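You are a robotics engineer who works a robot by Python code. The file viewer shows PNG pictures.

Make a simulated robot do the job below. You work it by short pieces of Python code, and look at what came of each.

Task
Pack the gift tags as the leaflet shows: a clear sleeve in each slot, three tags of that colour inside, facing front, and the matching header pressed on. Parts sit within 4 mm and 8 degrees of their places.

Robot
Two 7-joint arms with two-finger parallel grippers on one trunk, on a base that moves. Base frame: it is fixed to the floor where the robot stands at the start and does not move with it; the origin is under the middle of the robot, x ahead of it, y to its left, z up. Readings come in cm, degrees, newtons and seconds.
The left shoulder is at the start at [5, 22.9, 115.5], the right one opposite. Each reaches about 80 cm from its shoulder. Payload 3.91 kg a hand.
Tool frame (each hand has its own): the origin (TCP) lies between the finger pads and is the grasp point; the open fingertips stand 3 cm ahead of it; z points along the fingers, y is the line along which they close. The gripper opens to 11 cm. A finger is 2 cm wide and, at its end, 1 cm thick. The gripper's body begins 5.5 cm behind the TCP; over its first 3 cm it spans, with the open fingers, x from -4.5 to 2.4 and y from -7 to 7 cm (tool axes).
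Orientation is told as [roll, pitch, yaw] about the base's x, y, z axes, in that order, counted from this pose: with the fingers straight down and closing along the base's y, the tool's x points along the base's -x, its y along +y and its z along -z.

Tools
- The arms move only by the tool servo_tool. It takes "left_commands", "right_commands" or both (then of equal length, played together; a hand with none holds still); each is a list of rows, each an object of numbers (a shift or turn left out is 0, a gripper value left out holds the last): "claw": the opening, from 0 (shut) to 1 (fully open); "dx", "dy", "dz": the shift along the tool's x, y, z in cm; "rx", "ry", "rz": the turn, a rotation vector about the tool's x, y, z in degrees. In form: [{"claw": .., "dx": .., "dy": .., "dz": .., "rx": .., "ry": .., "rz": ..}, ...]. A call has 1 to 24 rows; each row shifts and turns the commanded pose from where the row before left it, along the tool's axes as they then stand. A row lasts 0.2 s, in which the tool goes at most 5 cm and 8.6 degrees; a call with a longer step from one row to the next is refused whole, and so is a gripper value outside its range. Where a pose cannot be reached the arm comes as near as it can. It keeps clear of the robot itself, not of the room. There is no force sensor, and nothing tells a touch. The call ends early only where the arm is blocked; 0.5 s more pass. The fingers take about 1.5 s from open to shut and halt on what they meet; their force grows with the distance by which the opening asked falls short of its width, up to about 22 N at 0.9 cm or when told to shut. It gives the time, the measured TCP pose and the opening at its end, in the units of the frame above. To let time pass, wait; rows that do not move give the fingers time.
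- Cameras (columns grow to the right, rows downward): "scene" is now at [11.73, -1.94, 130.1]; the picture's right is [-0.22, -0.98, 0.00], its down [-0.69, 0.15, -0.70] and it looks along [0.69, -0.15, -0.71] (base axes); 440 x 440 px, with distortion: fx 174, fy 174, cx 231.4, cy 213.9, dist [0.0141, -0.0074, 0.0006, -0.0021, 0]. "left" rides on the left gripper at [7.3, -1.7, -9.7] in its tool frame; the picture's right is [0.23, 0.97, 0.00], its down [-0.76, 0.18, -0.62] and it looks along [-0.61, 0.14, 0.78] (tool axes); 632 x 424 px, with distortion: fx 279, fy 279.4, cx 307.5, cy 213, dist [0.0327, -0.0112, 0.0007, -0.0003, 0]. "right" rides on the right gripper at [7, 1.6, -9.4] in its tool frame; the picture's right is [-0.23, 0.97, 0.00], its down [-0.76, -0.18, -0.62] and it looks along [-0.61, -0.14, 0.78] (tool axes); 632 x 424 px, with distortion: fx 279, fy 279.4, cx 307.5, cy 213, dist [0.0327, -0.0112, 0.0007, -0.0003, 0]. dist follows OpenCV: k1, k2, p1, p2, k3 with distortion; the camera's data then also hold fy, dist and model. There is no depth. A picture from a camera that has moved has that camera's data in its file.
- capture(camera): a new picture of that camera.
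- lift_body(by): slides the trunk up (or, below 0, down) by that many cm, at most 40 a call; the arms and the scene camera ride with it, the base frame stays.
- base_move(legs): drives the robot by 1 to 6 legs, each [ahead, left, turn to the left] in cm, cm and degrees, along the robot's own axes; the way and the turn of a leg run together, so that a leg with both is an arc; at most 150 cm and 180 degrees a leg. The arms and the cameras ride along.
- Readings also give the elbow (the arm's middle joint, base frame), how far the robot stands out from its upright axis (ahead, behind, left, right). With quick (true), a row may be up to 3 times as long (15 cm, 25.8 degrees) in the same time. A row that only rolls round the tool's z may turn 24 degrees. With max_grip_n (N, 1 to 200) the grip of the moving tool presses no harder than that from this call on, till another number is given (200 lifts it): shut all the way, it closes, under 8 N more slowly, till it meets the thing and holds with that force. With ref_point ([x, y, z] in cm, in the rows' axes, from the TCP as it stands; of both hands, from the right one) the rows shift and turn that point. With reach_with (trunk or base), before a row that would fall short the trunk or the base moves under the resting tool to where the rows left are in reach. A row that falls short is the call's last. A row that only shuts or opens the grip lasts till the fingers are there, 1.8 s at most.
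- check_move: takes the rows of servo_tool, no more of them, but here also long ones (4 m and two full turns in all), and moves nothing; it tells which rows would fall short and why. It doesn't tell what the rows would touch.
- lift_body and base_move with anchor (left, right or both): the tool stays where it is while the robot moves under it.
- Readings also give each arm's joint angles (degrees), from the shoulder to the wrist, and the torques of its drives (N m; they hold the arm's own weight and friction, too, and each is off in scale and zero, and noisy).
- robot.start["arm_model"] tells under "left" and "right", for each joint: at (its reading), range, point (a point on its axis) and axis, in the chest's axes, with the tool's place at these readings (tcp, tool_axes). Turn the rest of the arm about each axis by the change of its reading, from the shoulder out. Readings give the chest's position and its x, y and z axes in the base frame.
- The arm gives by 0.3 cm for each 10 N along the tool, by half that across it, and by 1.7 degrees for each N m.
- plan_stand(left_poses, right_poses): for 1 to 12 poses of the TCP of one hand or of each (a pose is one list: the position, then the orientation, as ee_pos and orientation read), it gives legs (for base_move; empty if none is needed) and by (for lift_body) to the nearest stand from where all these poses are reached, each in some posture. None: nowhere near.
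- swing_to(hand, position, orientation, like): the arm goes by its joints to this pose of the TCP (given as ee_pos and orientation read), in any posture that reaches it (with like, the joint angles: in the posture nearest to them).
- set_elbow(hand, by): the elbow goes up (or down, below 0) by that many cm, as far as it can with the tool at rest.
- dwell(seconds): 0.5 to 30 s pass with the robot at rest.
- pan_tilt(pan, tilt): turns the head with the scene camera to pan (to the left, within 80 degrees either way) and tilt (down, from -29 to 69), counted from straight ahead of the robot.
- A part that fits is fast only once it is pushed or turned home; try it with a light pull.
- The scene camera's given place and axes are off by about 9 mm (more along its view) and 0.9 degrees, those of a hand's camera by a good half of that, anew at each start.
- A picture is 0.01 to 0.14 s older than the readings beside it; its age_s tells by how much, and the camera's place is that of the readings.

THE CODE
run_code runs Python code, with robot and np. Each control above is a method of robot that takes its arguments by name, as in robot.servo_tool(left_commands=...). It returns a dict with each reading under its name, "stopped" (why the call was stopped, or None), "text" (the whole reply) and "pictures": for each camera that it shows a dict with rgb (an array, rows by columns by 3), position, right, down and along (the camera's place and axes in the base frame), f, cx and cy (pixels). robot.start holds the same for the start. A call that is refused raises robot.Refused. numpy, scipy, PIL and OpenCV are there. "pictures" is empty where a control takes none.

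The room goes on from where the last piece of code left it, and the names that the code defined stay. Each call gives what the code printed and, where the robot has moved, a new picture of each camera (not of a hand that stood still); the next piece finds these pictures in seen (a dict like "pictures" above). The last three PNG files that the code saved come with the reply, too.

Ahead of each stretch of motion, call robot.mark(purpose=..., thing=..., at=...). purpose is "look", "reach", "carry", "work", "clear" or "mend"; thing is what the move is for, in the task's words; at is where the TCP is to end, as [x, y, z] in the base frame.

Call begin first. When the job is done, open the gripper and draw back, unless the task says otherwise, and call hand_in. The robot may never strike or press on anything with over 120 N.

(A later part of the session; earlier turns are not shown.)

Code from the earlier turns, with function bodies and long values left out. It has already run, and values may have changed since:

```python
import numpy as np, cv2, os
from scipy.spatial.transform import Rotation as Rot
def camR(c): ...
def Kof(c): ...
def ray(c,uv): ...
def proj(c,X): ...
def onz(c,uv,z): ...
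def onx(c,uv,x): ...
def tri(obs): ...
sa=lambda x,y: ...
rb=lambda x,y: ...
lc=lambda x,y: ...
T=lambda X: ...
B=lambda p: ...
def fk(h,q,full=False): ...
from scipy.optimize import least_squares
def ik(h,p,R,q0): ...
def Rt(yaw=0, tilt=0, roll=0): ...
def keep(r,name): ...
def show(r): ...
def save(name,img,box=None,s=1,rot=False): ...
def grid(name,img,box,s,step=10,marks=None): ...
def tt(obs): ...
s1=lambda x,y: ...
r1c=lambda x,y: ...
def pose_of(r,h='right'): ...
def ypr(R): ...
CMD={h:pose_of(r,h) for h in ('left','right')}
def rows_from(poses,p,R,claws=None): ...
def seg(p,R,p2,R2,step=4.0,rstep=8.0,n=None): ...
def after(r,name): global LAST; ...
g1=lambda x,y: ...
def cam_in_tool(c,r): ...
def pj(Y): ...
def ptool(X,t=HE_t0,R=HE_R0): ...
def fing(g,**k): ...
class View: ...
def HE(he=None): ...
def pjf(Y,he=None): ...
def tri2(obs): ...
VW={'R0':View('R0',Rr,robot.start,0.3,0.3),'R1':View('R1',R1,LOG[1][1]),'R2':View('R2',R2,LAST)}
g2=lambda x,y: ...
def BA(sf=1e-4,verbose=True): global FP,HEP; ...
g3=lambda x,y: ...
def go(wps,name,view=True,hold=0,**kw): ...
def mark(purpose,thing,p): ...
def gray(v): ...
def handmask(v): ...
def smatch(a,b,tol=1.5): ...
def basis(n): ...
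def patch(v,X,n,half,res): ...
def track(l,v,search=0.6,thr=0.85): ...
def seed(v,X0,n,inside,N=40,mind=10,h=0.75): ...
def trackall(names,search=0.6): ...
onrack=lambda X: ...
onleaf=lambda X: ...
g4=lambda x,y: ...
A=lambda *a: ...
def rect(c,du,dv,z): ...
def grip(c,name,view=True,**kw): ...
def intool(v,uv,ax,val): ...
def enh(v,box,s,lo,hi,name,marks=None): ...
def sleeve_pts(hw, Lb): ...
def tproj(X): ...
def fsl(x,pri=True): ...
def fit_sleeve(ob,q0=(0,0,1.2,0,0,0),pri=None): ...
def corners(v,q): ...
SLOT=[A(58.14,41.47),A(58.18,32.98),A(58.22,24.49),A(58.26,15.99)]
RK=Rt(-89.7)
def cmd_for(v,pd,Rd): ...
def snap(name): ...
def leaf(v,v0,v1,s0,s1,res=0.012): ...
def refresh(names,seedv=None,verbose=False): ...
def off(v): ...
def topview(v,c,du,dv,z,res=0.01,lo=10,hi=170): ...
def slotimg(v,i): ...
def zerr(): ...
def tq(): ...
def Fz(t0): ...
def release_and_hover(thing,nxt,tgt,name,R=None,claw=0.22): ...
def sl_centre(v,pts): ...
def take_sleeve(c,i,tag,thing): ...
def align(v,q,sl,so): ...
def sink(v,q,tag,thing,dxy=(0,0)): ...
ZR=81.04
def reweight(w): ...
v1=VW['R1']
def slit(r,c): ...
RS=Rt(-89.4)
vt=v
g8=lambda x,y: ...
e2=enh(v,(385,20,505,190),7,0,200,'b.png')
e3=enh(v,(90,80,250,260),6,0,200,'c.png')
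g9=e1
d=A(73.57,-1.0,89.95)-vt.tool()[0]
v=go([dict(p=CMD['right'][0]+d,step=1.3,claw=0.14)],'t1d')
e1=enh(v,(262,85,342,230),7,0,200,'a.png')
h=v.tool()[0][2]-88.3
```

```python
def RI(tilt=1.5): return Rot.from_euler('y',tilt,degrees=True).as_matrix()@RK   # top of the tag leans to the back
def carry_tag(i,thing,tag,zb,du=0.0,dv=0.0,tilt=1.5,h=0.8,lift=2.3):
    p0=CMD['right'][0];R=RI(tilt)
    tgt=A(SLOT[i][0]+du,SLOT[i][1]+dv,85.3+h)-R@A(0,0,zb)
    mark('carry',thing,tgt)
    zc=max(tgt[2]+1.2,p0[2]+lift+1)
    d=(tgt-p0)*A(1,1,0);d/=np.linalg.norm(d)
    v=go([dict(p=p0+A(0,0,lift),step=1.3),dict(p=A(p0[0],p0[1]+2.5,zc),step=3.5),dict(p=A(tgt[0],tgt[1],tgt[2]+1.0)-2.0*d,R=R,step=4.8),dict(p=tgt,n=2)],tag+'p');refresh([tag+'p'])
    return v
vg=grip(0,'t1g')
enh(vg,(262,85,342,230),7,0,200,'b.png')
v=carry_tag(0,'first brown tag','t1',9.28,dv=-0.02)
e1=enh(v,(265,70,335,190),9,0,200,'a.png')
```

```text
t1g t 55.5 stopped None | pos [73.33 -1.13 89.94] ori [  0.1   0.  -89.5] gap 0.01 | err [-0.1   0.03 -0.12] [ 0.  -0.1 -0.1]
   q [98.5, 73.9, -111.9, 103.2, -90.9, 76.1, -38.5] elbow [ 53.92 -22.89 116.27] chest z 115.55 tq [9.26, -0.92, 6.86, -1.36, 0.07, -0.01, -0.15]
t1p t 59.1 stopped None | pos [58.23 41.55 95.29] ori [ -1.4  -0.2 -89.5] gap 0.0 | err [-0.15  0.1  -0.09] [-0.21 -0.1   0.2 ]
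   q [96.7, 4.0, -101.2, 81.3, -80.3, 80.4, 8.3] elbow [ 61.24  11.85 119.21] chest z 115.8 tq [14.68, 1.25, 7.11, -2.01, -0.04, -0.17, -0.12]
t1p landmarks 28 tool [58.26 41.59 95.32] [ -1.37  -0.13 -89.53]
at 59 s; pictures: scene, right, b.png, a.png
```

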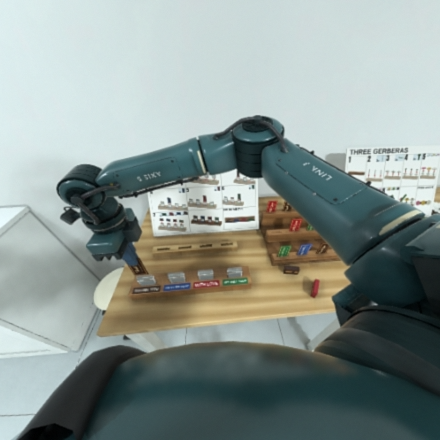

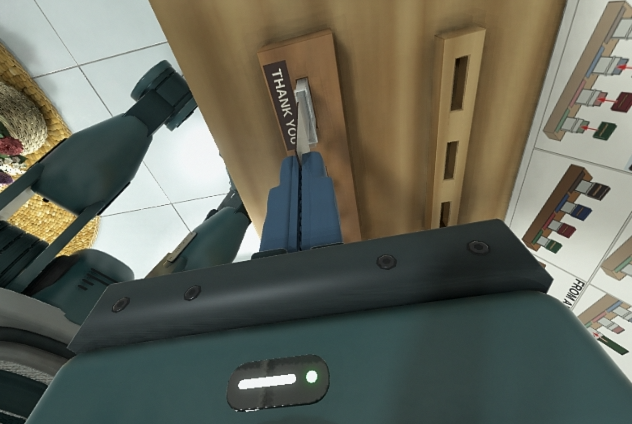

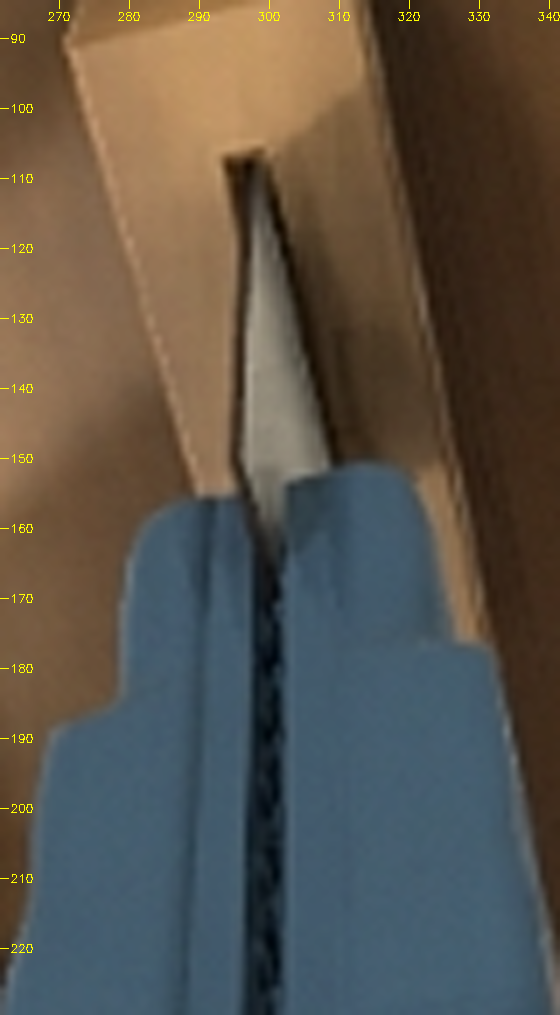

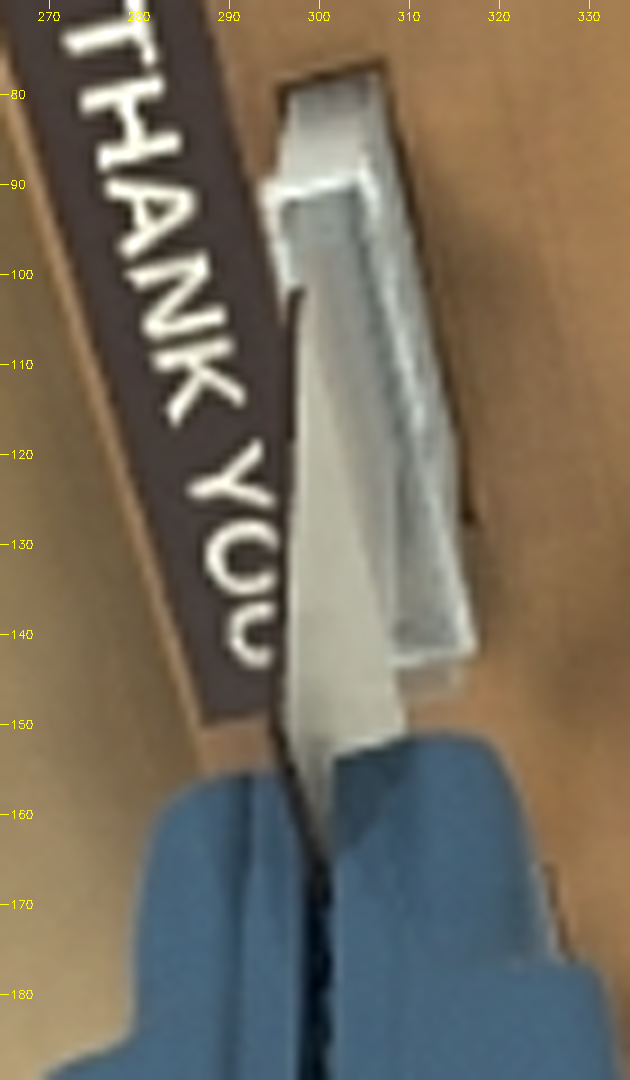

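```python
print('top',intool(v,e1(277,722),2,1.68).round(2))
for x in (1.92,): print('bottom',intool(v,e1(297,287),0,x).round(2))
print('bottom at z',intool(v,e1(297,287),2,9.28).round(2))
ZB=84.05
for nm,uv,z in [('bb NF',(259,180),ZB-.4),('in NF',(282,203),ZB),('in NB',(357,183),ZB),('out FB',(477,655),ZB),('in FB',(457,643),ZB),('out F',(395,668),ZB),('col FB',(465,688),ZB+1.15),('slot NF',(277,86),ZR),('slot NB',(385,60),ZR)]: print(nm,v.on(e1(*uv),2,z).round(2))
def wire(v,c,du,dv,z,col): return (v.proj(np.array(rect(c,du,dv,z))),col)
c=(58.17,41.5)
e2=enh(v,(285,72,325,155),14,0,220,'a.png',marks=[wire(v,c,.98,4.4,ZB,(255,0,0)),wire(v,c,.8,4.2,ZB+1.15,(0,0,255))])
e2=enh(v,(285,72,325,155),14,0,220,'b.png')
```

```text
top [ 1.9  -0.    1.68]
bottom [1.92 0.   9.02]
bottom at z [ 1.85 -0.02  9.28]
bb NF [57.63 43.61 83.65]
in NF [57.82 43.5  84.05]
in NB [58.47 43.52 84.05]
out FB [58.64 39.24 84.05]
in FB [58.48 39.39 84.05]
out F [57.86 39.27 84.05]
col FB [58.56 39.48 85.2 ]
slot NF [57.69 43.7  81.04]
slot NB [58.71 43.7  81.04]
at 59 s; pictures: a.png, b.png
```

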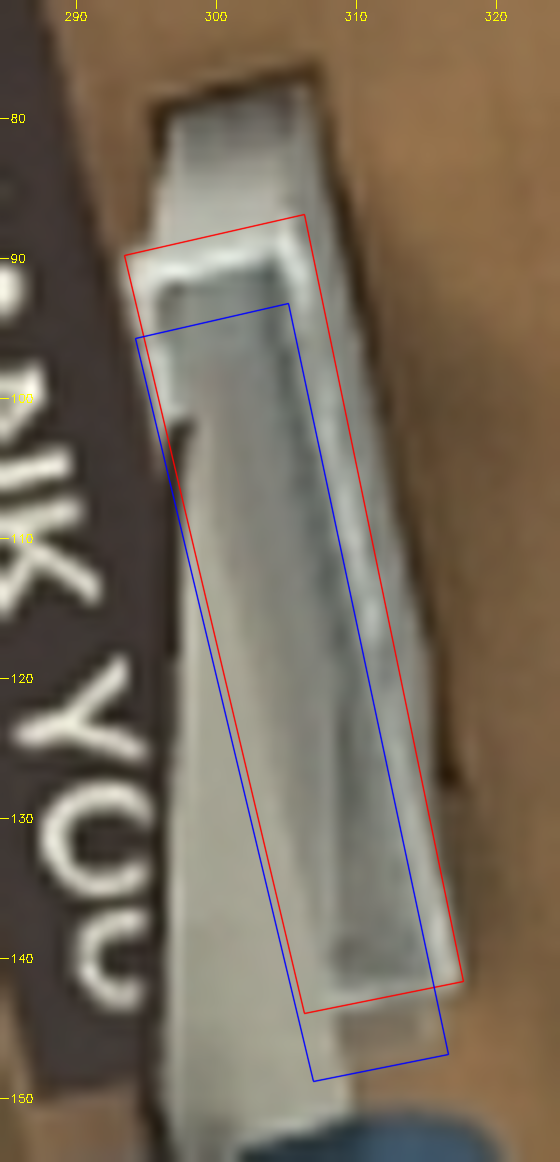

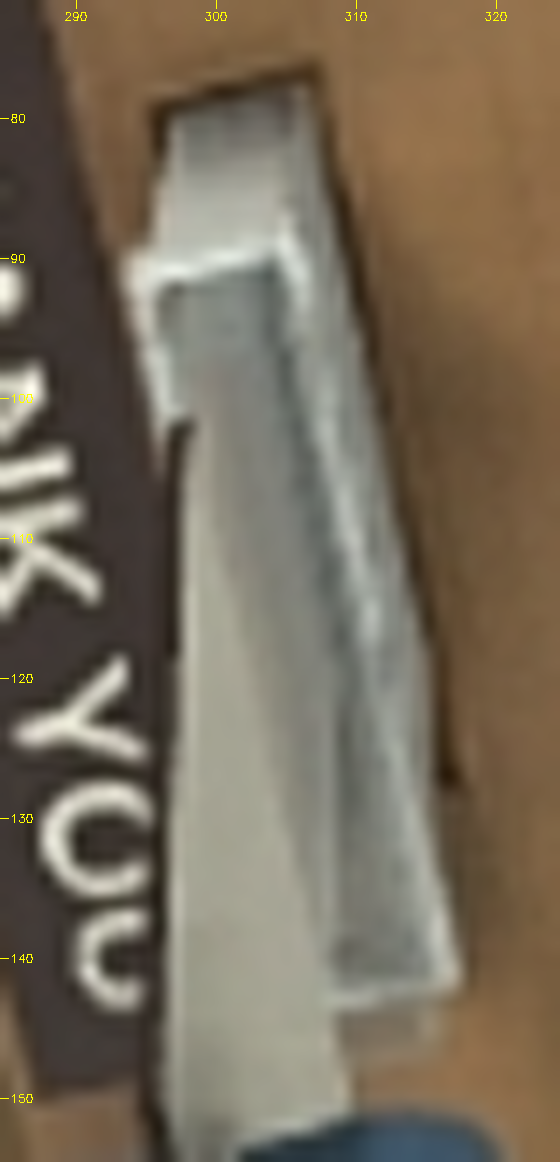

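```python
def tagpt(v,tb): p,R=v.tool();return p+R@A(*tb)
TB=A(1.88,-0.01,9.15);goal=A(58.15,41.45+1.9,85.5)
d=goal-tagpt(v,TB);print(d.round(2))
v=go([dict(p=CMD['right'][0]+d,n=2)],'t1q');refresh(['t1q']);print((goal-tagpt(v,TB)).round(2))
c=(58.15,41.45)
e2=enh(v,(285,72,325,155),14,0,220,'a.png',marks=[wire(v,c,.98,4.4,ZB,(255,0,0)),wire(v,c,.6,4.0,ZB+1.15,(0,0,255))])
```

```text
[ 0.13 -0.09 -0.67]
t1q t 59.8 stopped None | pos [58.47 41.42 94.64] ori [ -1.3  -0.2 -89.5] gap 0.0 | err [-0.05  0.06 -0.07] [-0.21 -0.2   0.2 ]
   q [96.0, 4.2, -101.7, 81.3, -80.9, 79.8, 8.1] elbow [ 61.31  12.1  118.72] chest z 115.8 tq [14.06, 0.49, 6.77, -2.12, 0.02, -0.14, -0.19]
t1q landmarks 30 tool [58.45 41.43 94.72] [ -1.35  -0.13 -89.52]
[-0.06  0.06 -0.07]
at 60 s; pictures: scene, right, a.png
```

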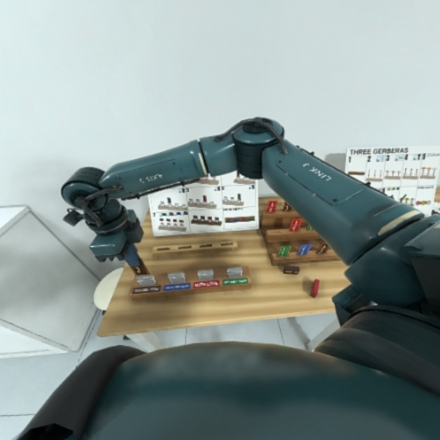

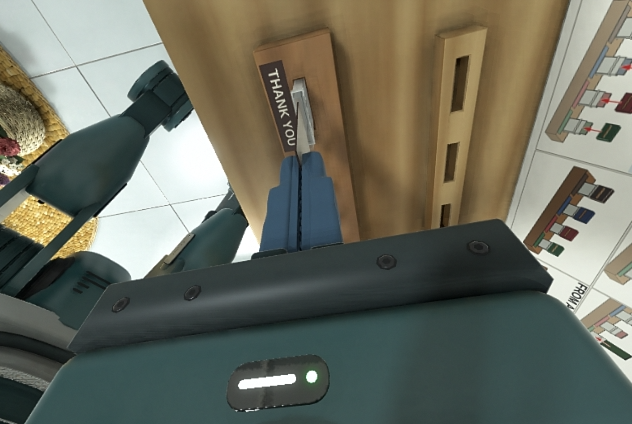

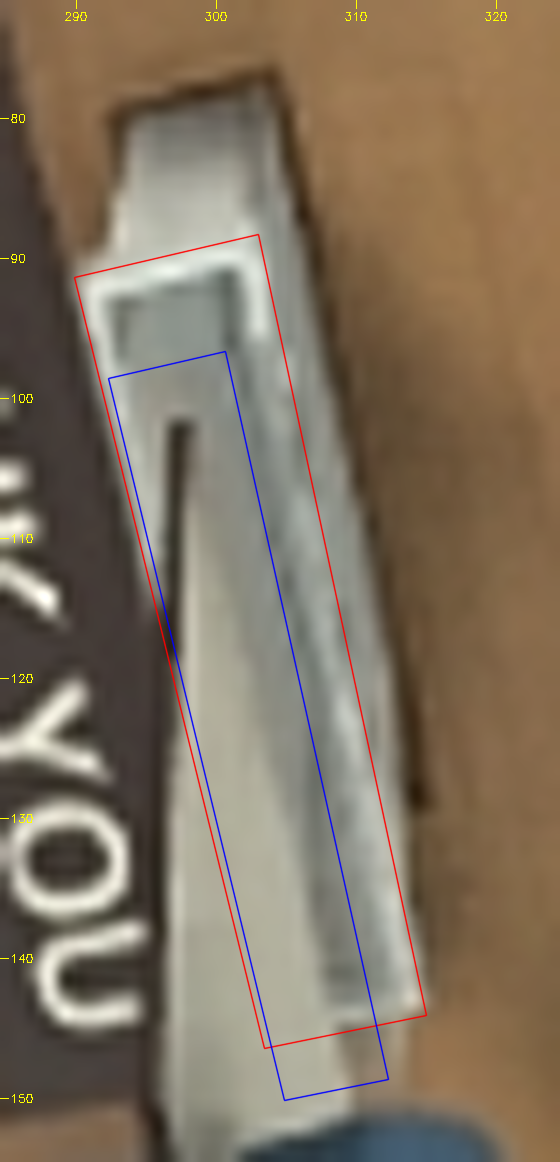

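```python
d=goal-tagpt(v,TB);p0=CMD['right'][0]+d*A(1,1,0);t0=tq();z0=zerr()
mark('carry','first brown tag',(58.38,41.45,88.8))
v=go([dict(p=p0+A(0,0,-.1),n=1),dict(p=p0+A(0,0,-1.1),n=3)],'t1i');refresh(['t1i']);print(tagpt(v,TB).round(2),Fz(t0),zerr()-z0)
e2=enh(v,(285,72,325,160),12,0,220,'a.png',marks=[wire(v,c,.98,4.4,ZB,(255,0,0))])
```

```text
t1i t 61.1 stopped None | pos [58.4  41.52 93.5 ] ori [ -1.4  -0.2 -89.5] gap 0.0 | err [-0.06  0.1  -0.11] [-0.21 -0.1   0.2 ]
   q [94.9, 4.0, -102.4, 81.1, -81.7, 78.8, 8.1] elbow [ 61.45  11.83 117.93] chest z 115.8 tq [14.68, 1.69, 6.68, -1.85, -0.01, -0.08, -0.11]
t1i landmarks 25 tool [58.46 41.45 93.5 ] [ -1.43  -0.13 -89.52]
[58.21 43.31 84.35] -0.934621383361101 -0.04000000000000625
at 61 s; pictures: scene, right, a.png
```

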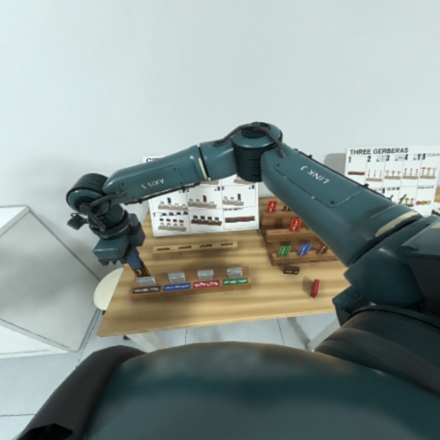

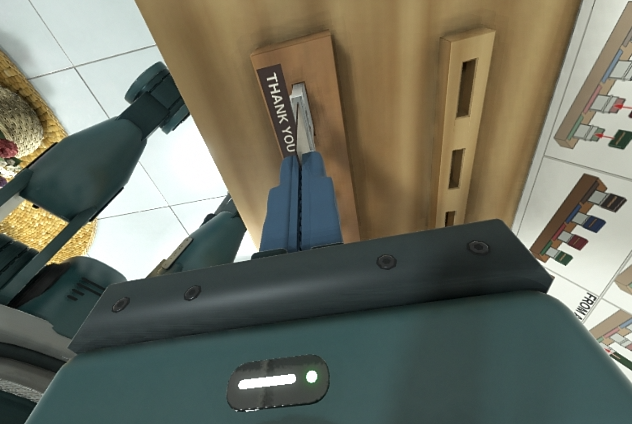

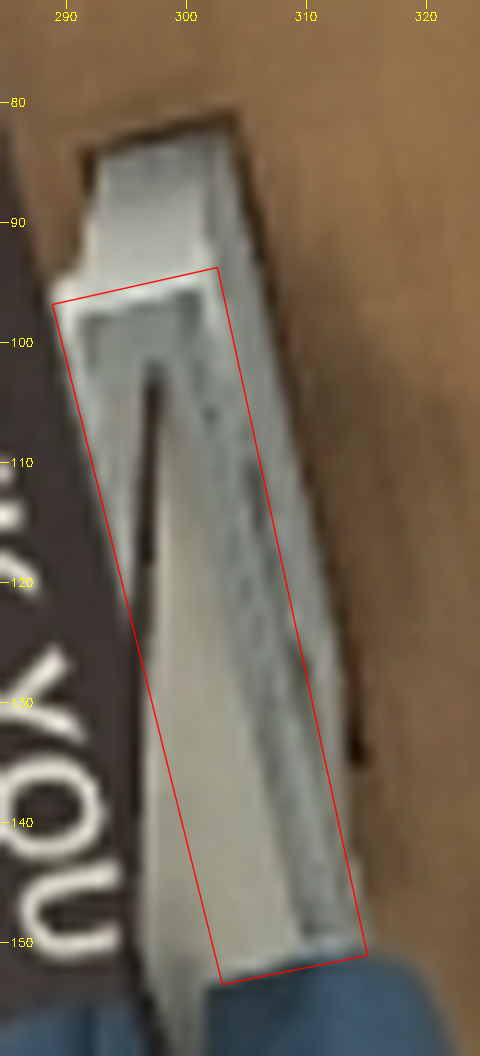

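```python
p0=CMD['right'][0];dz=88.6-v.tool()[0][2]
go([dict(p=p0+A(-0.07,0.02,dz),step=1.3)],'t1j',view=False);print(Fz(t0),zerr()-z0)
vj=snap('t1j')
mark('clear','first brown tag',(58.38,41.45,91))
grip(0.14,'t1o',view=False)
v=go([dict(p=CMD['right'][0]+A(0,0,2.6),step=1.4)],'t1c');refresh(['t1j','t1c'])
enh(vj,(275,85,330,215),8,0,220,'b.png')
e1=enh(v,(275,80,330,200),9,0,220,'a.png')
```

```text
t1j t 62.4 stopped None | pos [58.45 41.53 88.61] ori [ -1.4  -0.2 -89.5] gap 0.0 | err [ 0.06  0.09 -0.1 ] [-0.21 -0.1   0.2 ]
   q [90.3, 3.0, -105.6, 79.4, -85.4, 74.7, 8.1] elbow [ 61.36  12.54 115.57] chest z 115.8 tq [14.61, 0.94, 6.43, -1.25, -0.07, -0.17, -0.14]
-0.3958600348544649 -0.03011878309953886
t1o t 62.9 stopped None | pos [58.45 41.54 88.6 ] ori [ -1.4  -0.2 -89.5] gap 1.47 | err [ 0.06  0.1  -0.11] [-0.21 -0.1   0.2 ]
   q [90.3, 3.0, -105.6, 79.4, -85.4, 74.7, 8.1] elbow [ 61.36  12.54 115.57] chest z 115.8 tq [14.59, 1.06, 6.66, -1.61, 0.03, -0.07, -0.17]
t1c t 63.7 stopped None | pos [58.45 41.59 91.32] ori [ -1.4  -0.2 -89.5] gap 1.47 | err [0.05 0.15 0.01] [-0.21 -0.1   0.2 ]
   q [92.7, 3.5, -103.7, 80.4, -83.6, 77.0, 8.2] elbow [ 61.14  12.52 116.72] chest z 115.8 tq [14.09, 0.35, 7.05, -1.61, 0.07, -0.01, -0.27]
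t1j landmarks 9 tool [58.37 41.47 88.63] [ -1.42  -0.17 -89.51]
t1c landmarks 17 tool [58.4  41.57 91.23] [ -1.44  -0.12 -89.54]
at 64 s; pictures: scene, right, b.png, a.png
```

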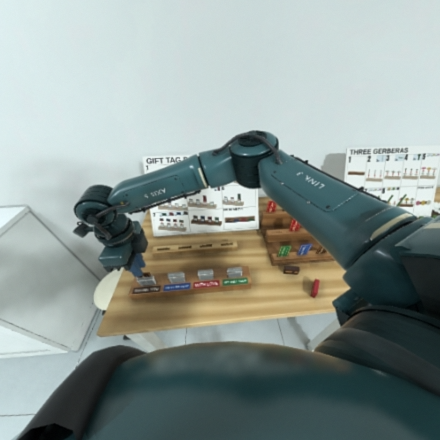

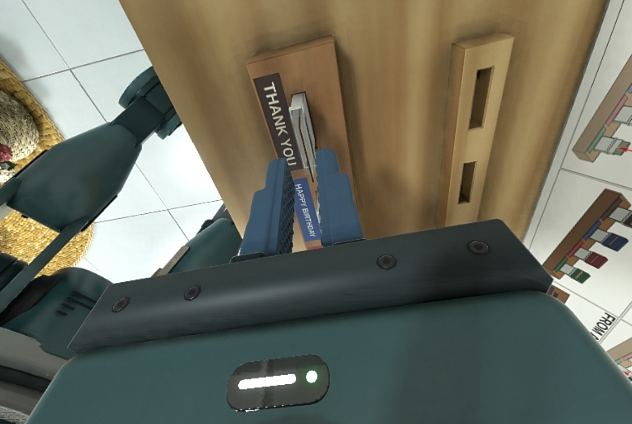

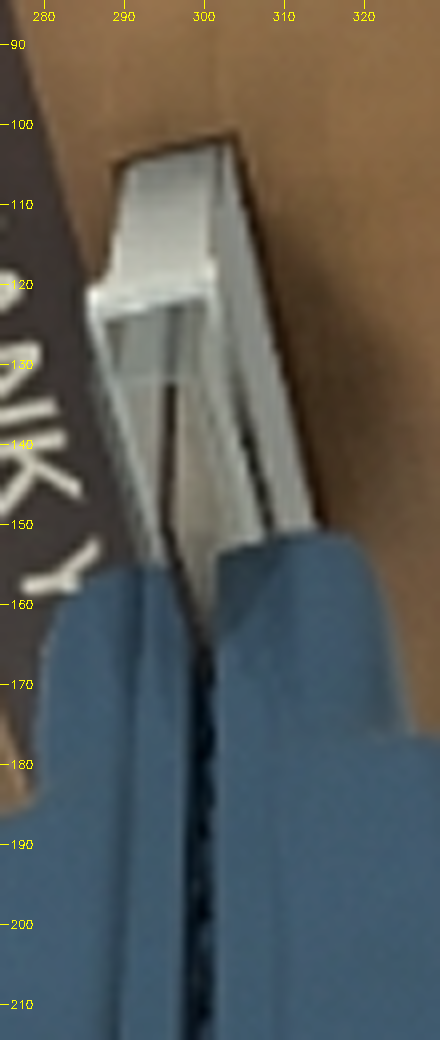

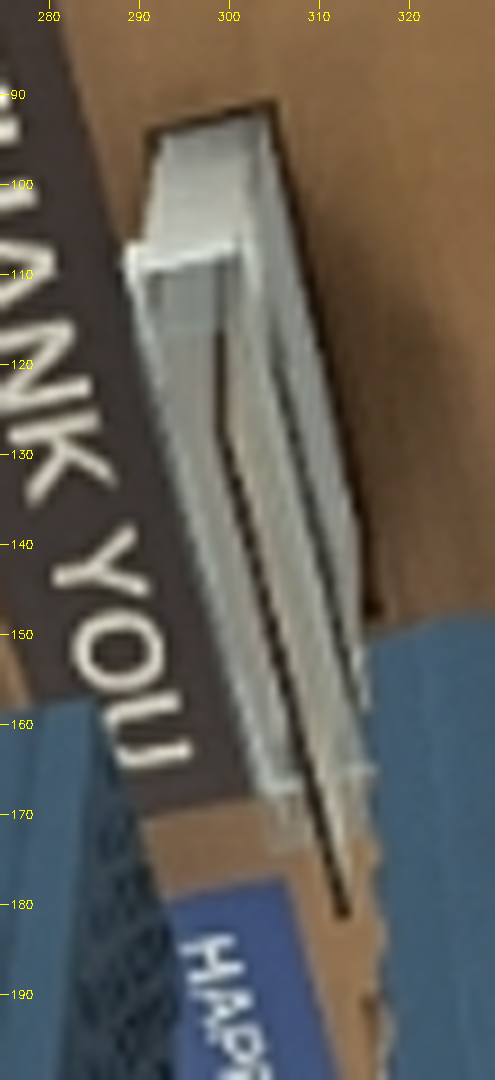

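```python
def top_edge(v,a,b,w=3.8):
    z=least_squares(lambda z:np.linalg.norm(v.on(a,2,z[0])-v.on(b,2,z[0]))-w,[86.6]).x[0];return v.on(a,2,z).round(2),v.on(b,2,z).round(2)
print(top_edge(v,e1(220,430),e1(343,915)),[v.on(e1(*u),2,86.6).round(2) for u in [(220,430),(343,915)]])
for nm,uv,z in [('bb NF',(124,244),ZB-.4),('in NF',(146,274),ZB),('in NB',(238,252),ZB),('out FF',(258,797),ZB),('col FF',(270,856),ZB+1.15),('col NF',(165,340),ZB+1.15)]: print(nm,v.on(e1(*uv),2,z).round(2))
ROWU=[64.48,73.55,82.58];ROWZ=[80.45,82.55,84.65];COLV=[-0.96,-7.8,-14.65,-21.5];TAGH=5.75
def to_tag(r,c,thing,tag):
    p0=CMD['right'][0];tgt=slit(r,c)+A(0,0,TAGH+3+0.9)
    mark('reach',thing,tgt)
    zc=max(tgt[2]+0.8,p0[2]+0.3,[90.8,92.6,94.6][r])
    d=(tgt-p0)*A(1,1,0);d/=np.linalg.norm(d)
    v=go([dict(p=A(p0[0],p0[1],max(p0[2],min(zc,p0[2]+1.5)))+3*d,claw=0.17),dict(p=A(tgt[0],tgt[1],zc)-2*d,R=RS,step=4.8),dict(p=tgt,n=2)],tag+'h')
    print(v.tool()[0].round(2),ypr(v.tool()[1]));return v
v=to_tag(0,2,'second brown tag','t2')
e1=enh(v,(262,70,342,200),8,0,200,'a.png')
```

```text
(array([58.34, 43.18, 86.1 ]), array([58.37, 39.38, 86.1 ])) [array([58.4 , 43.37, 86.6 ]), array([58.43, 39.69, 86.6 ])]
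bb NF [57.67 43.7  83.65]
in NF [57.83 43.59 84.05]
in NB [58.5  43.6  84.05]
out FF [57.66 39.34 84.05]
col FF [57.81 39.46 85.2 ]
col NF [58.   43.51 85.2 ]
t2h t 66.8 stopped None | pos [ 64.59 -14.55  90.2 ] ori [ -0.2  -0.1 -89.5] gap 1.89 | err [-0.04  0.1   0.1 ] [-0.1  0.2 -0.1]
   q [105.8, 105.2, -114.9, 116.1, -97.9, 83.4, -55.2] elbow [ 39.18 -30.17 113.17] chest z 115.37 tq [3.16, -3.04, 6.67, -0.51, -0.03, -0.08, -0.09]
[ 64.62 -14.55  90.19] [ -0.18  -0.12 -89.55]
at 67 s; pictures: scene, right, a.png
```

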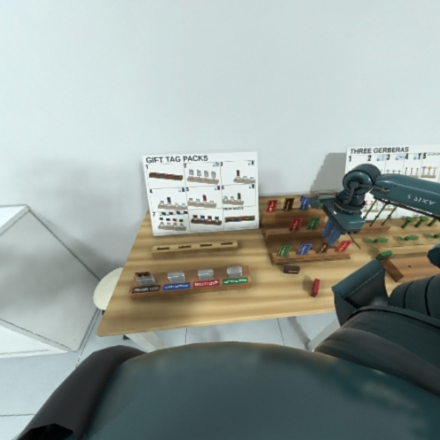

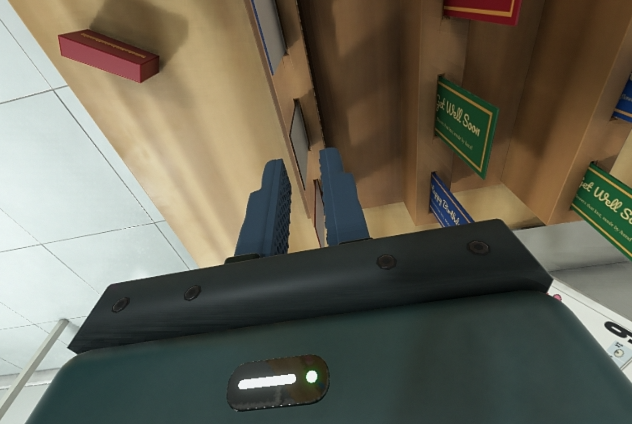

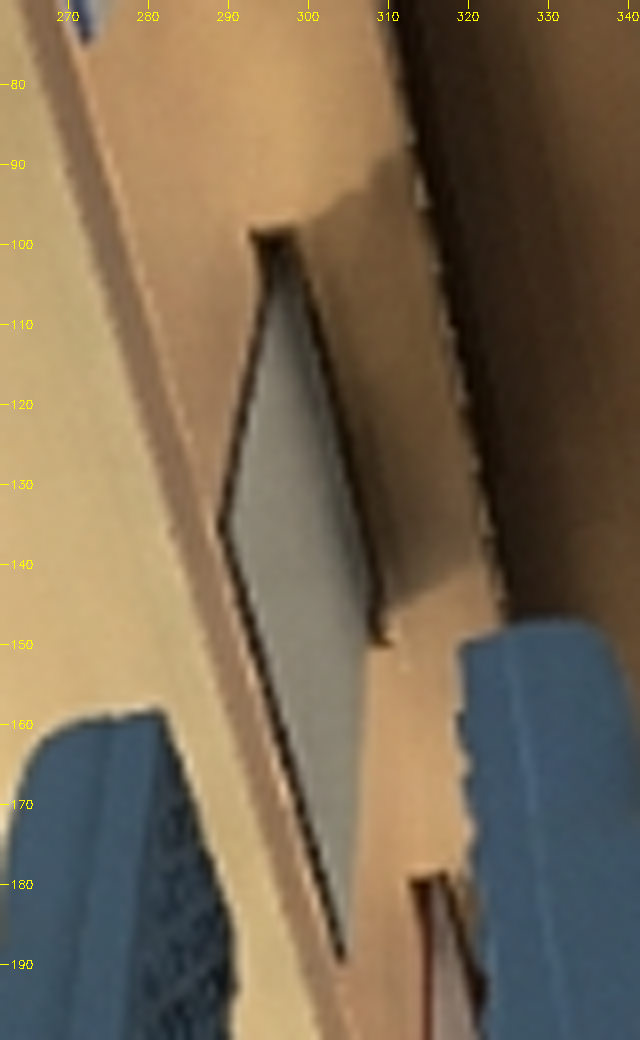

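```python
TW=3.72;TL=7.45
def pick_tag(v,r,sl,top,thing,tag,depth=1.35):
    s=np.array([v.on(u,2,ROWZ[r]) for u in sl]);tp=np.array([v.on(u,2,ROWZ[r]+TAGH+.1) for u in top])
    print('slit',s.round(2).tolist(),'top',tp.round(2).tolist(),'width',np.linalg.norm(tp[0]-tp[1]).round(2))
    tgt=A((s[0,0]+s[1,0])/2+0.02,tp[:,1].mean(),ROWZ[r]+TAGH+.1+3-depth);d=tgt-v.tool()[0];print('move',d.round(2))
    assert abs(d[0])<0.4 and abs(d[1])<0.6 and abs(tp[:,0].mean()-tgt[0])<0.6
    mark('reach',thing,tgt)
    go([dict(p=CMD['right'][0]+d,step=1.2)],tag+'d')
    return grip(0,tag+'g')
vg=pick_tag(v,0,[e1(249,230),e1(299,225)],[e1(222,527),e1(342,962)],'second brown tag','t2')
enh(VW['t2d'],(262,85,342,230),6,0,200,'b.png')
v=carry_tag(0,'second brown tag','t2',9.15,du=-0.05,dv=0.0,h=2.1)
e1=enh(v,(275,65,330,175),10,0,220,'a.png')
```

```text
slit [[64.24, -12.58, 80.45], [64.68, -12.63, 80.45]] top [[64.18, -12.79, 86.3], [64.19, -16.47, 86.3]] width 3.68
move [-0.15 -0.08 -2.24]
t2d t 67.7 stopped None | pos [ 64.31 -14.64  87.82] ori [ -0.1  -0.2 -89.5] gap 1.89 | err [-0.16  0.09 -0.04] [-0.2  0.1 -0.1]
   q [103.5, 104.8, -117.6, 115.5, -99.6, 78.7, -55.0] elbow [ 39.19 -29.88 113.2 ] chest z 115.37 tq [3.69, -1.36, 6.67, 0.0, 0.02, 0.0, -0.18]
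t2g t 68.4 stopped None | pos [ 64.35 -14.63  87.82] ori [  0.   -0.2 -89.5] gap 0.01 | err [-0.12  0.1  -0.04] [-0.2 -0.  -0.1]
   q [103.5, 104.8, -117.5, 115.6, -99.6, 78.6, -54.9] elbow [ 39.19 -29.88 113.2 ] chest z 115.37 tq [3.64, -1.22, 5.68, 0.16, 0.12, 0.07, -0.17]
t2p t 72.5 stopped None | pos [58.23 41.57 96.43] ori [ -1.4  -0.2 -89.6] gap 0.01 | err [-0.1   0.1  -0.12] [-0.21 -0.1   0.1 ]
   q [98.1, 4.2, -100.5, 81.7, -79.0, 81.4, 8.5] elbow [ 61.23  11.87 119.43] chest z 115.37 tq [14.65, 1.92, 6.93, -2.53, 0.0, -0.15, -0.17]
t2p landmarks 31 tool [58.2  41.56 96.42] [ -1.4   -0.12 -89.64]
at 72 s; pictures: scene, right, b.png, a.png
```

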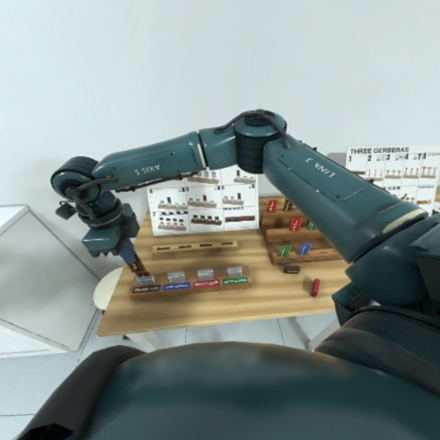

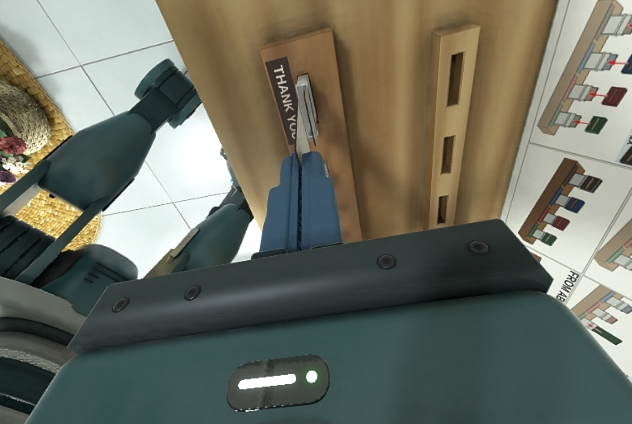

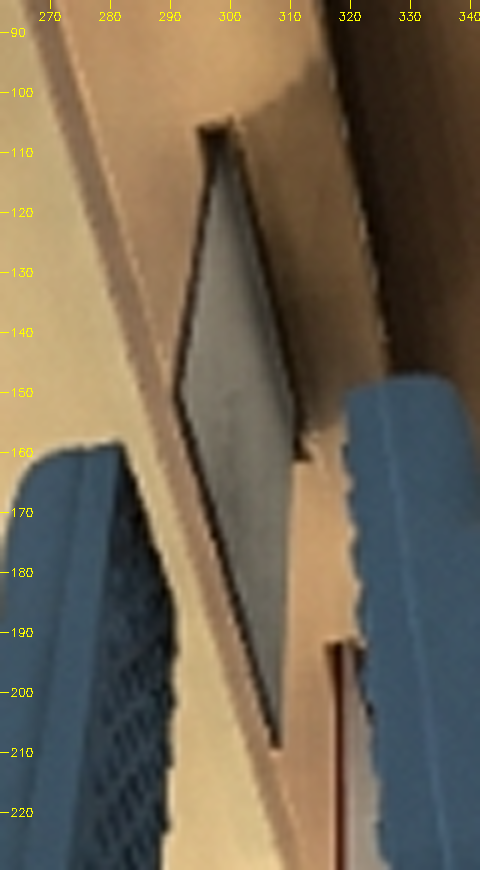

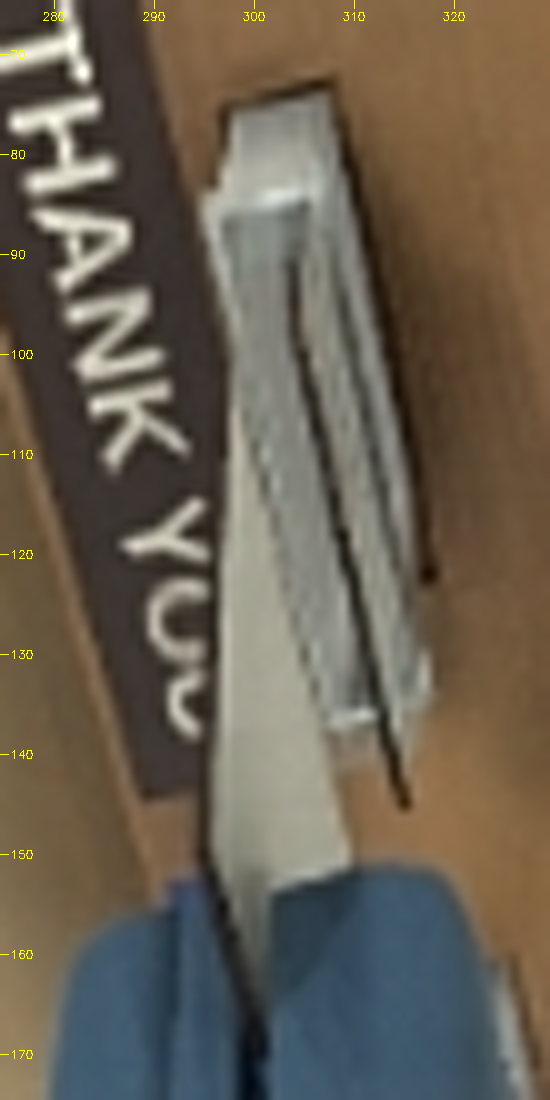

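```python
def inhand(vd_,a,b):
    f=lambda z:(intool(vd_,a,2,z),intool(vd_,b,2,z))
    z=least_squares(lambda z:[(np.linalg.norm(np.subtract(*f(z[0])))-TW)/.03,(z[0]-1.6)/.1],[1.6]).x[0]
    n,fa=f(z);print('in hand: near',n.round(2),'far',fa.round(2))
    dn=vd_.tool()[1].T@A(0,0,-1)
    return A((n[0]+fa[0])/2+TW/2+dn[0]*TL,0,z+TL)
gd=lambda x,y:(262+(x+.5)/6-.5,85+(y+.5)/6-.5)
TB=inhand(VW['t2d'],gd(175,400),gd(277,748));print(TB.round(2),tproj(TB),tagpt(v,TB).round(2))
print('first tag',[v.on(e1(*u),2,86.6).round(2) for u in [(295,320),(407,808)]])
def tagwire(TB,col=(0,255,0)): return (tproj([TB,TB-A(TW,0,0),TB-A(TW,0,TL),TB-A(0,0,TL)]),col)
c=(58.15,41.5)
enh(v,(285,68,325,155),13,0,220,'a.png',marks=[wire(v,c,.98,4.4,ZB,(255,0,0)),([tproj(TB)[0]],(0,255,0))])
e2=enh(v,(285,85,315,125),20,0,120,'b.png')
```

```text
in hand: near [ 1.85 -0.24  1.73] far [-1.83 -0.23  1.73]
[1.89 0.   9.18] [[297.65187122 101.15350825]] [57.96 43.43 87.24]
first tag [array([58.41, 43.45, 86.6 ]), array([58.45, 39.67, 86.6 ])]
at 72 s; pictures: a.png, b.png
```

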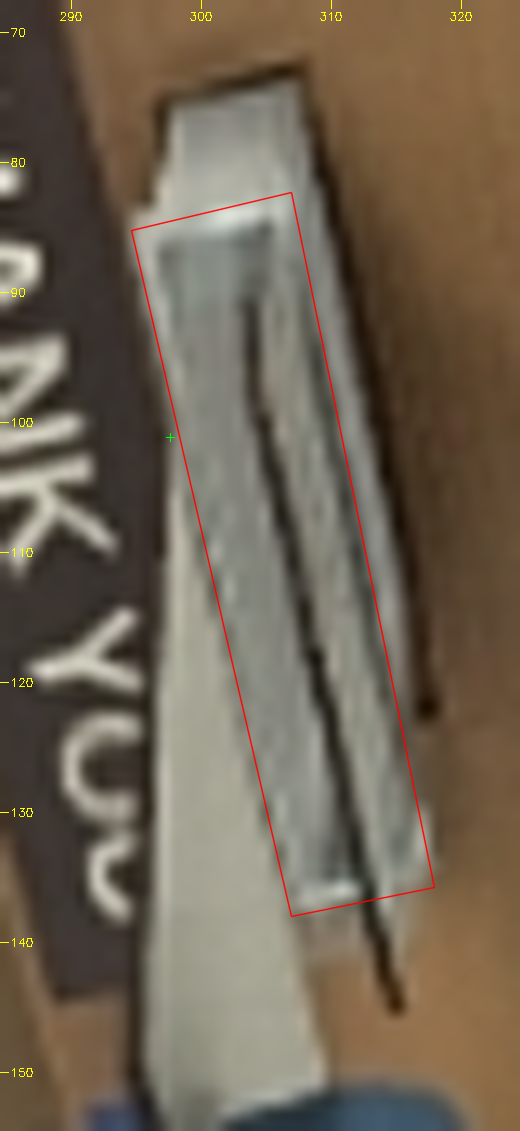

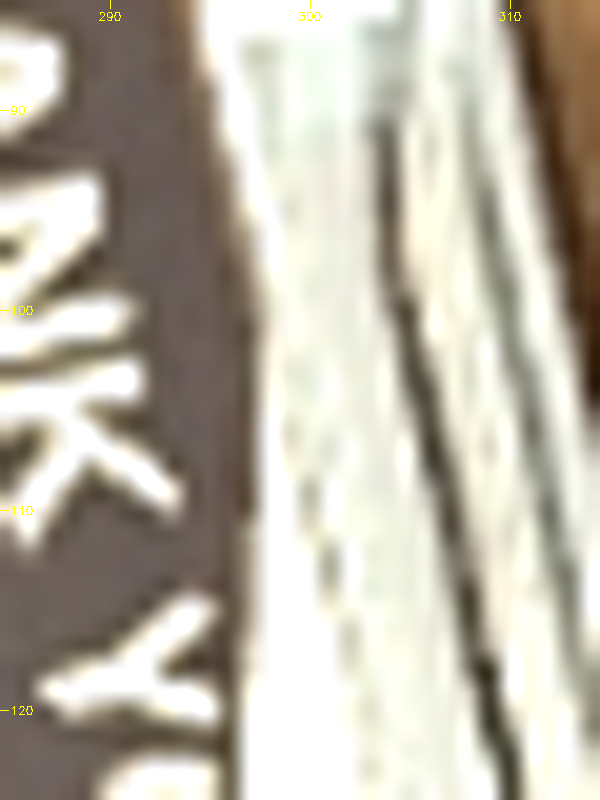

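```python
def wedge(a,b):
    x=gray(a)[155:172,293:304];y=gray(b)[155:172,293:304];return float(np.corrcoef(x.ravel(),y.ravel())[0,1])
print('reference',wedge(VW['t1p'],VW['t1q']),wedge(VW['t1q'],VW['t1i']),wedge(VW['t1q'],VW['t1j']),wedge(VW['t1p'],VW['t2p']))
def insert_tag(v,TB,c,ug,thing,tag,zrel,urel=None):
    goal=A(ug,c[1]+TW/2,85.55);d=goal-tagpt(v,TB);print('correction',d.round(2));assert np.abs(d[:2]).max()<0.45
    mark('carry',thing,(ug+.22,c[1],zrel))
    p0=CMD['right'][0]
    wp=[dict(p=p0+d,n=2)] if d[2]>-1.2 else [dict(p=p0+d*A(1,1,0)+A(0,0,-.25),n=1),dict(p=p0+d,n=2)]
    vq=go(wp,tag+'q');refresh([tag+'q']);d=goal-tagpt(vq,TB);print('residual',d.round(2))
    p0=CMD['right'][0]+d*A(.8,.8,0);t0=tq();z0=zerr()
    vi_=go([dict(p=p0+A(0,0,-.1),n=1),dict(p=p0+A(0,0,d[2]-1.0),n=3)],tag+'i');refresh([tag+'i'])
    F,ze,w=Fz(t0),zerr()-z0,wedge(vq,vi_);print('entered',tagpt(vi_,TB).round(2),'F',round(F,1),'z',round(ze,2),'same grip',round(w,3))
    if F>3 or ze>0.17 or w<0.93: print('STOP');return vi_,False
    d=goal-tagpt(vi_,TB);d[2]=zrel-vi_.tool()[0][2]
    if urel is not None: d[0]+=urel-ug
    vj=go([dict(p=CMD['right'][0]+d,step=1.2)],tag+'j')
    F,ze,w=Fz(t0),zerr()-z0,wedge(vq,vj);print('down F',round(F,1),'z',round(ze,2),'same grip',round(w,3))
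    if F>4 or ze>0.25: print('STOP');return vj,False
    mark('clear',thing,(ug+.22,c[1],91.3))
    grip(0.14,tag+'o',view=False)
    v=go([dict(p=CMD['right'][0]+A(0,0,91.3-zrel),step=1.4)],tag+'c');refresh([tag+'c']);return v,True
TB[1]=-0.04
v,ok=insert_tag(v,TB,(58.15,41.51),58.07,'second brown tag','t2',89.9)
e1=enh(v,(275,80,330,200),9,0,220,'a.png')
if 't2j' in VW: enh(VW['t2j'],(275,80,330,200),9,0,220,'b.png')
```

```text
reference 0.9959754830739129 0.9847014935470877 0.991212494327804 0.9789208199256468
correction [ 0.15 -0.06 -1.69]
t2q t 73.5 stopped None | pos [58.52 41.56 94.79] ori [ -1.4  -0.1 -89.7] gap 0.01 | err [ 0.05  0.16 -0.07] [-0.11 -0.1   0.  ]
   q [97.2, 4.1, -102.5, 81.2, -79.5, 79.1, 7.9] elbow [ 61.42  12.21 118.77] chest z 115.41 tq [13.99, 0.89, 6.37, -1.99, -0.04, -0.12, -0.14]
t2q landmarks 30 tool [58.56 41.48 94.82] [-1.41e+00 -2.00e-02 -8.97e+01]
residual [-0.21  0.   -0.09]
t2i t 74.7 stopped None | pos [58.23 41.61 93.6 ] ori [ -1.4   0.  -89.5] gap 0.01 | err [-0.08  0.2  -0.16] [-0.01 -0.1   0.2 ]
   q [96.2, 3.9, -103.2, 81.3, -80.4, 78.2, 8.3] elbow [ 61.46  11.95 118.42] chest z 115.41 tq [14.29, 1.35, 6.62, -2.02, -0.11, -0.14, -0.21]
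t2i landmarks 25 tool [58.35 41.49 93.65] [-1.340e+00 -2.000e-02 -8.965e+01]
entered [58.08 43.38 84.47] F -0.8 z -0.1 same grip 0.983
t2j t 75.8 stopped None | pos [58.35 41.56 89.94] ori [ -1.4   0.  -89.5] gap 0.01 | err [ 0.06  0.16 -0.07] [-0.01 -0.1   0.2 ]
   q [92.6, 3.2, -105.6, 80.2, -83.2, 75.1, 8.3] elbow [ 61.53  12.45 116.64] chest z 115.41 tq [14.03, 0.75, 6.28, -1.62, -0.02, -0.13, -0.09]
down F 0.1 z -0.01 same grip 0.976
t2o t 76.3 stopped None | pos [58.27 41.46 89.9 ] ori [ -1.4   0.  -89.5] gap 1.49 | err [-0.02  0.06 -0.11] [-0.01 -0.1   0.2 ]
   q [92.7, 3.3, -105.6, 80.5, -83.3, 75.0, 8.4] elbow [ 61.45  12.12 116.51] chest z 115.41 tq [14.79, 1.38, 6.53, -1.7, 0.04, -0.08, -0.13]
t2c t 77.0 stopped None | pos [58.41 41.33 91.34] ori [ -1.4   0.  -89.7] gap 1.49 | err [ 0.12 -0.07 -0.07] [-0.01 -0.1   0.  ]
   q [94.0, 3.6, -104.6, 80.9, -82.3, 76.3, 8.4] elbow [ 61.5   12.09 117.28] chest z 115.41 tq [14.06, 0.77, 6.4, -2.26, 0.06, -0.07, -0.16]
t2c landmarks 17 tool [58.4  41.44 91.38] [-1.380e+00  1.000e-02 -8.967e+01]
at 77 s; pictures: scene, right, a.png, b.png
```

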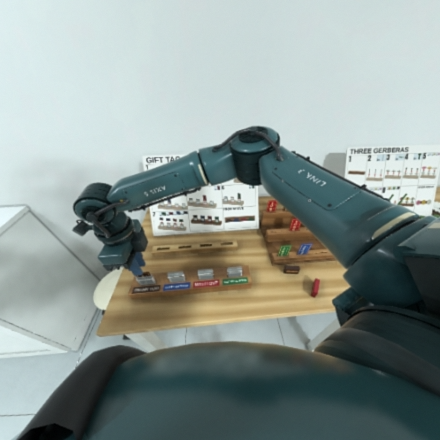

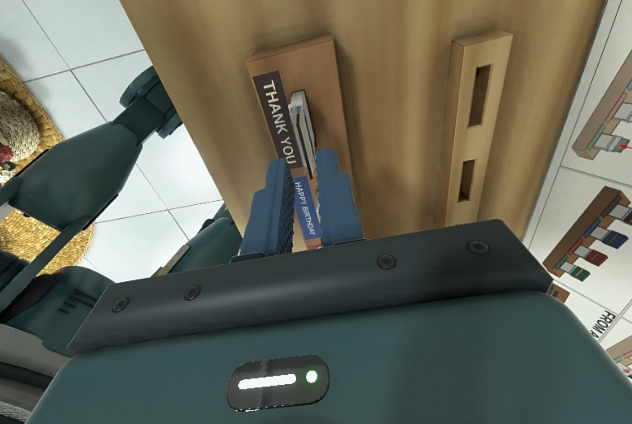

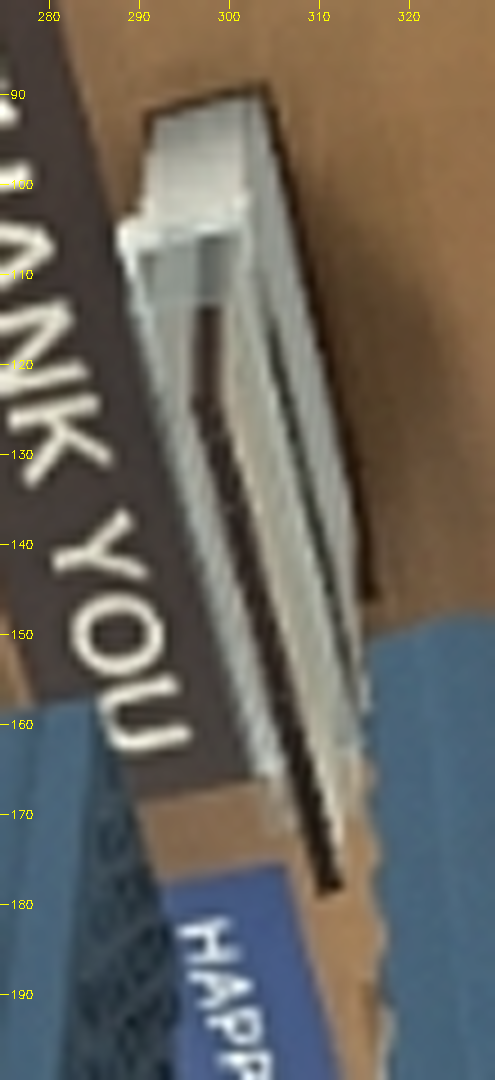

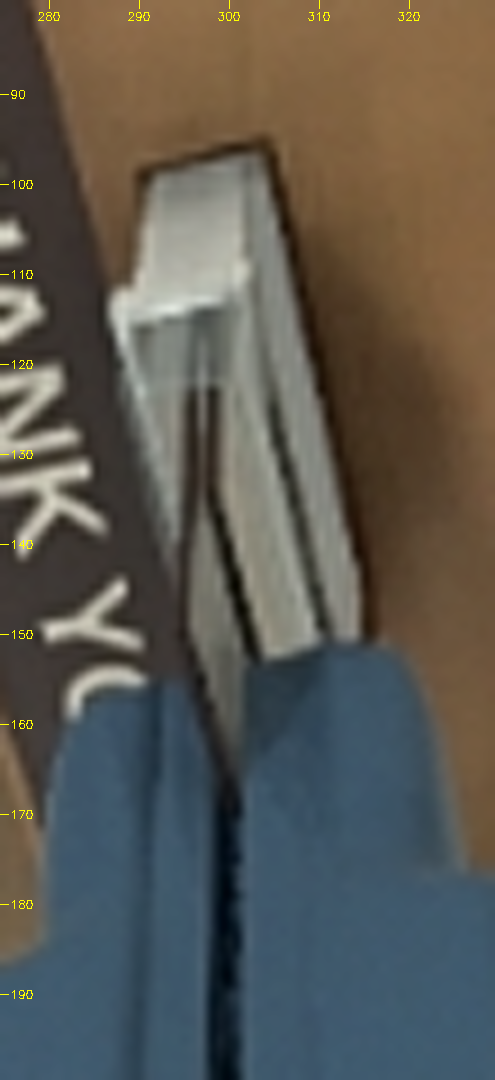

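```python
print([v.on(e1(*u),2,86.6).round(2) for u in [(193,400),(220,398),(317,895),(343,890)]])
def carry_tag(i,r,thing,tag,zb,du=0.0,dv=0.0,tilt=1.5,h=0.8,lift=2.2):
    p0=CMD['right'][0];R=RI(tilt)
    tgt=A(SLOT[i][0]+du,SLOT[i][1]+dv,85.3+h)-R@A(0,0,zb)
    mark('carry',thing,tgt)
    zc=ROWZ[r]+TAGH+0.1+1.1+zb
    w1=A(p0[0]-0.8,p0[1]+1.3,zc);d=(tgt-w1)*A(1,1,0);d/=np.linalg.norm(d)
    w3=A(tgt[0],tgt[1],max(tgt[2]+1.0,86.65+1.0+zb))-2.0*d
    wp=[dict(p=p0+A(0,0,lift),step=1.2),dict(p=w1,step=3.6)]
    f=(5.0-w1[1])/(w3[1]-w1[1])
    if zc>w3[2]: wp.append(dict(p=np.r_[(w1+f*(w3-w1))[:2],zc],step=4.8))
    wp+=[dict(p=w3,R=R,step=4.8),dict(p=tgt,n=2)]
    v=go(wp,tag+'p');refresh([tag+'p']);return v
def to_tag(r,c,thing,tag):
    p0=CMD['right'][0];tgt=slit(r,c)+A(0,0,TAGH+3+0.9)
    mark('reach',thing,tgt)
    zc=ROWZ[r]+TAGH+3+1.7
    d=(tgt-p0)*A(1,1,0);d/=np.linalg.norm(d)
    w1=A(p0[0],p0[1],p0[2]+0.5)+3*d;w3=A(tgt[0],tgt[1],zc)-2*d
    wp=[dict(p=w1,claw=0.17)]
    f=(4.0-w1[1])/(w3[1]-w1[1])
    if 0<f<0.85 and zc>w1[2]+1: wp.append(dict(p=np.r_[(w1+f*(w3-w1))[:2],zc],R=RS,step=4.8))
    wp+=[dict(p=w3,R=RS,step=4.8),dict(p=tgt,n=2)]
    v=go(wp,tag+'h');print(v.tool()[0].round(2),ypr(v.tool()[1]));return v
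ROWU=[64.38,73.52,82.6]
v=to_tag(2,1,'third brown tag','t3')
e1=enh(v,(262,70,342,200),8,0,200,'a.png')
```

```text
[array([58.26, 43.42, 86.6 ]), array([58.43, 43.4 , 86.6 ]), array([58.26, 39.69, 86.6 ]), array([58.45, 39.69, 86.6 ])]
t3h t 80.4 stopped None | pos [82.71 -7.8  94.55] ori [  0.   -0.1 -89.7] gap 1.9 | err [0.04 0.   0.25] [-0.1 -0.  -0.3]
   q [101.4, 68.5, -110.1, 76.2, -83.7, 81.9, -60.8] elbow [ 55.6  -20.7  117.58] chest z 115.5 tq [11.85, -1.16, 6.74, -1.77, -0.04, -0.01, -0.2]
[82.73 -7.79 94.5 ] [ 1.00e-02 -9.00e-02 -8.97e+01]
at 80 s; pictures: scene, right, a.png
```

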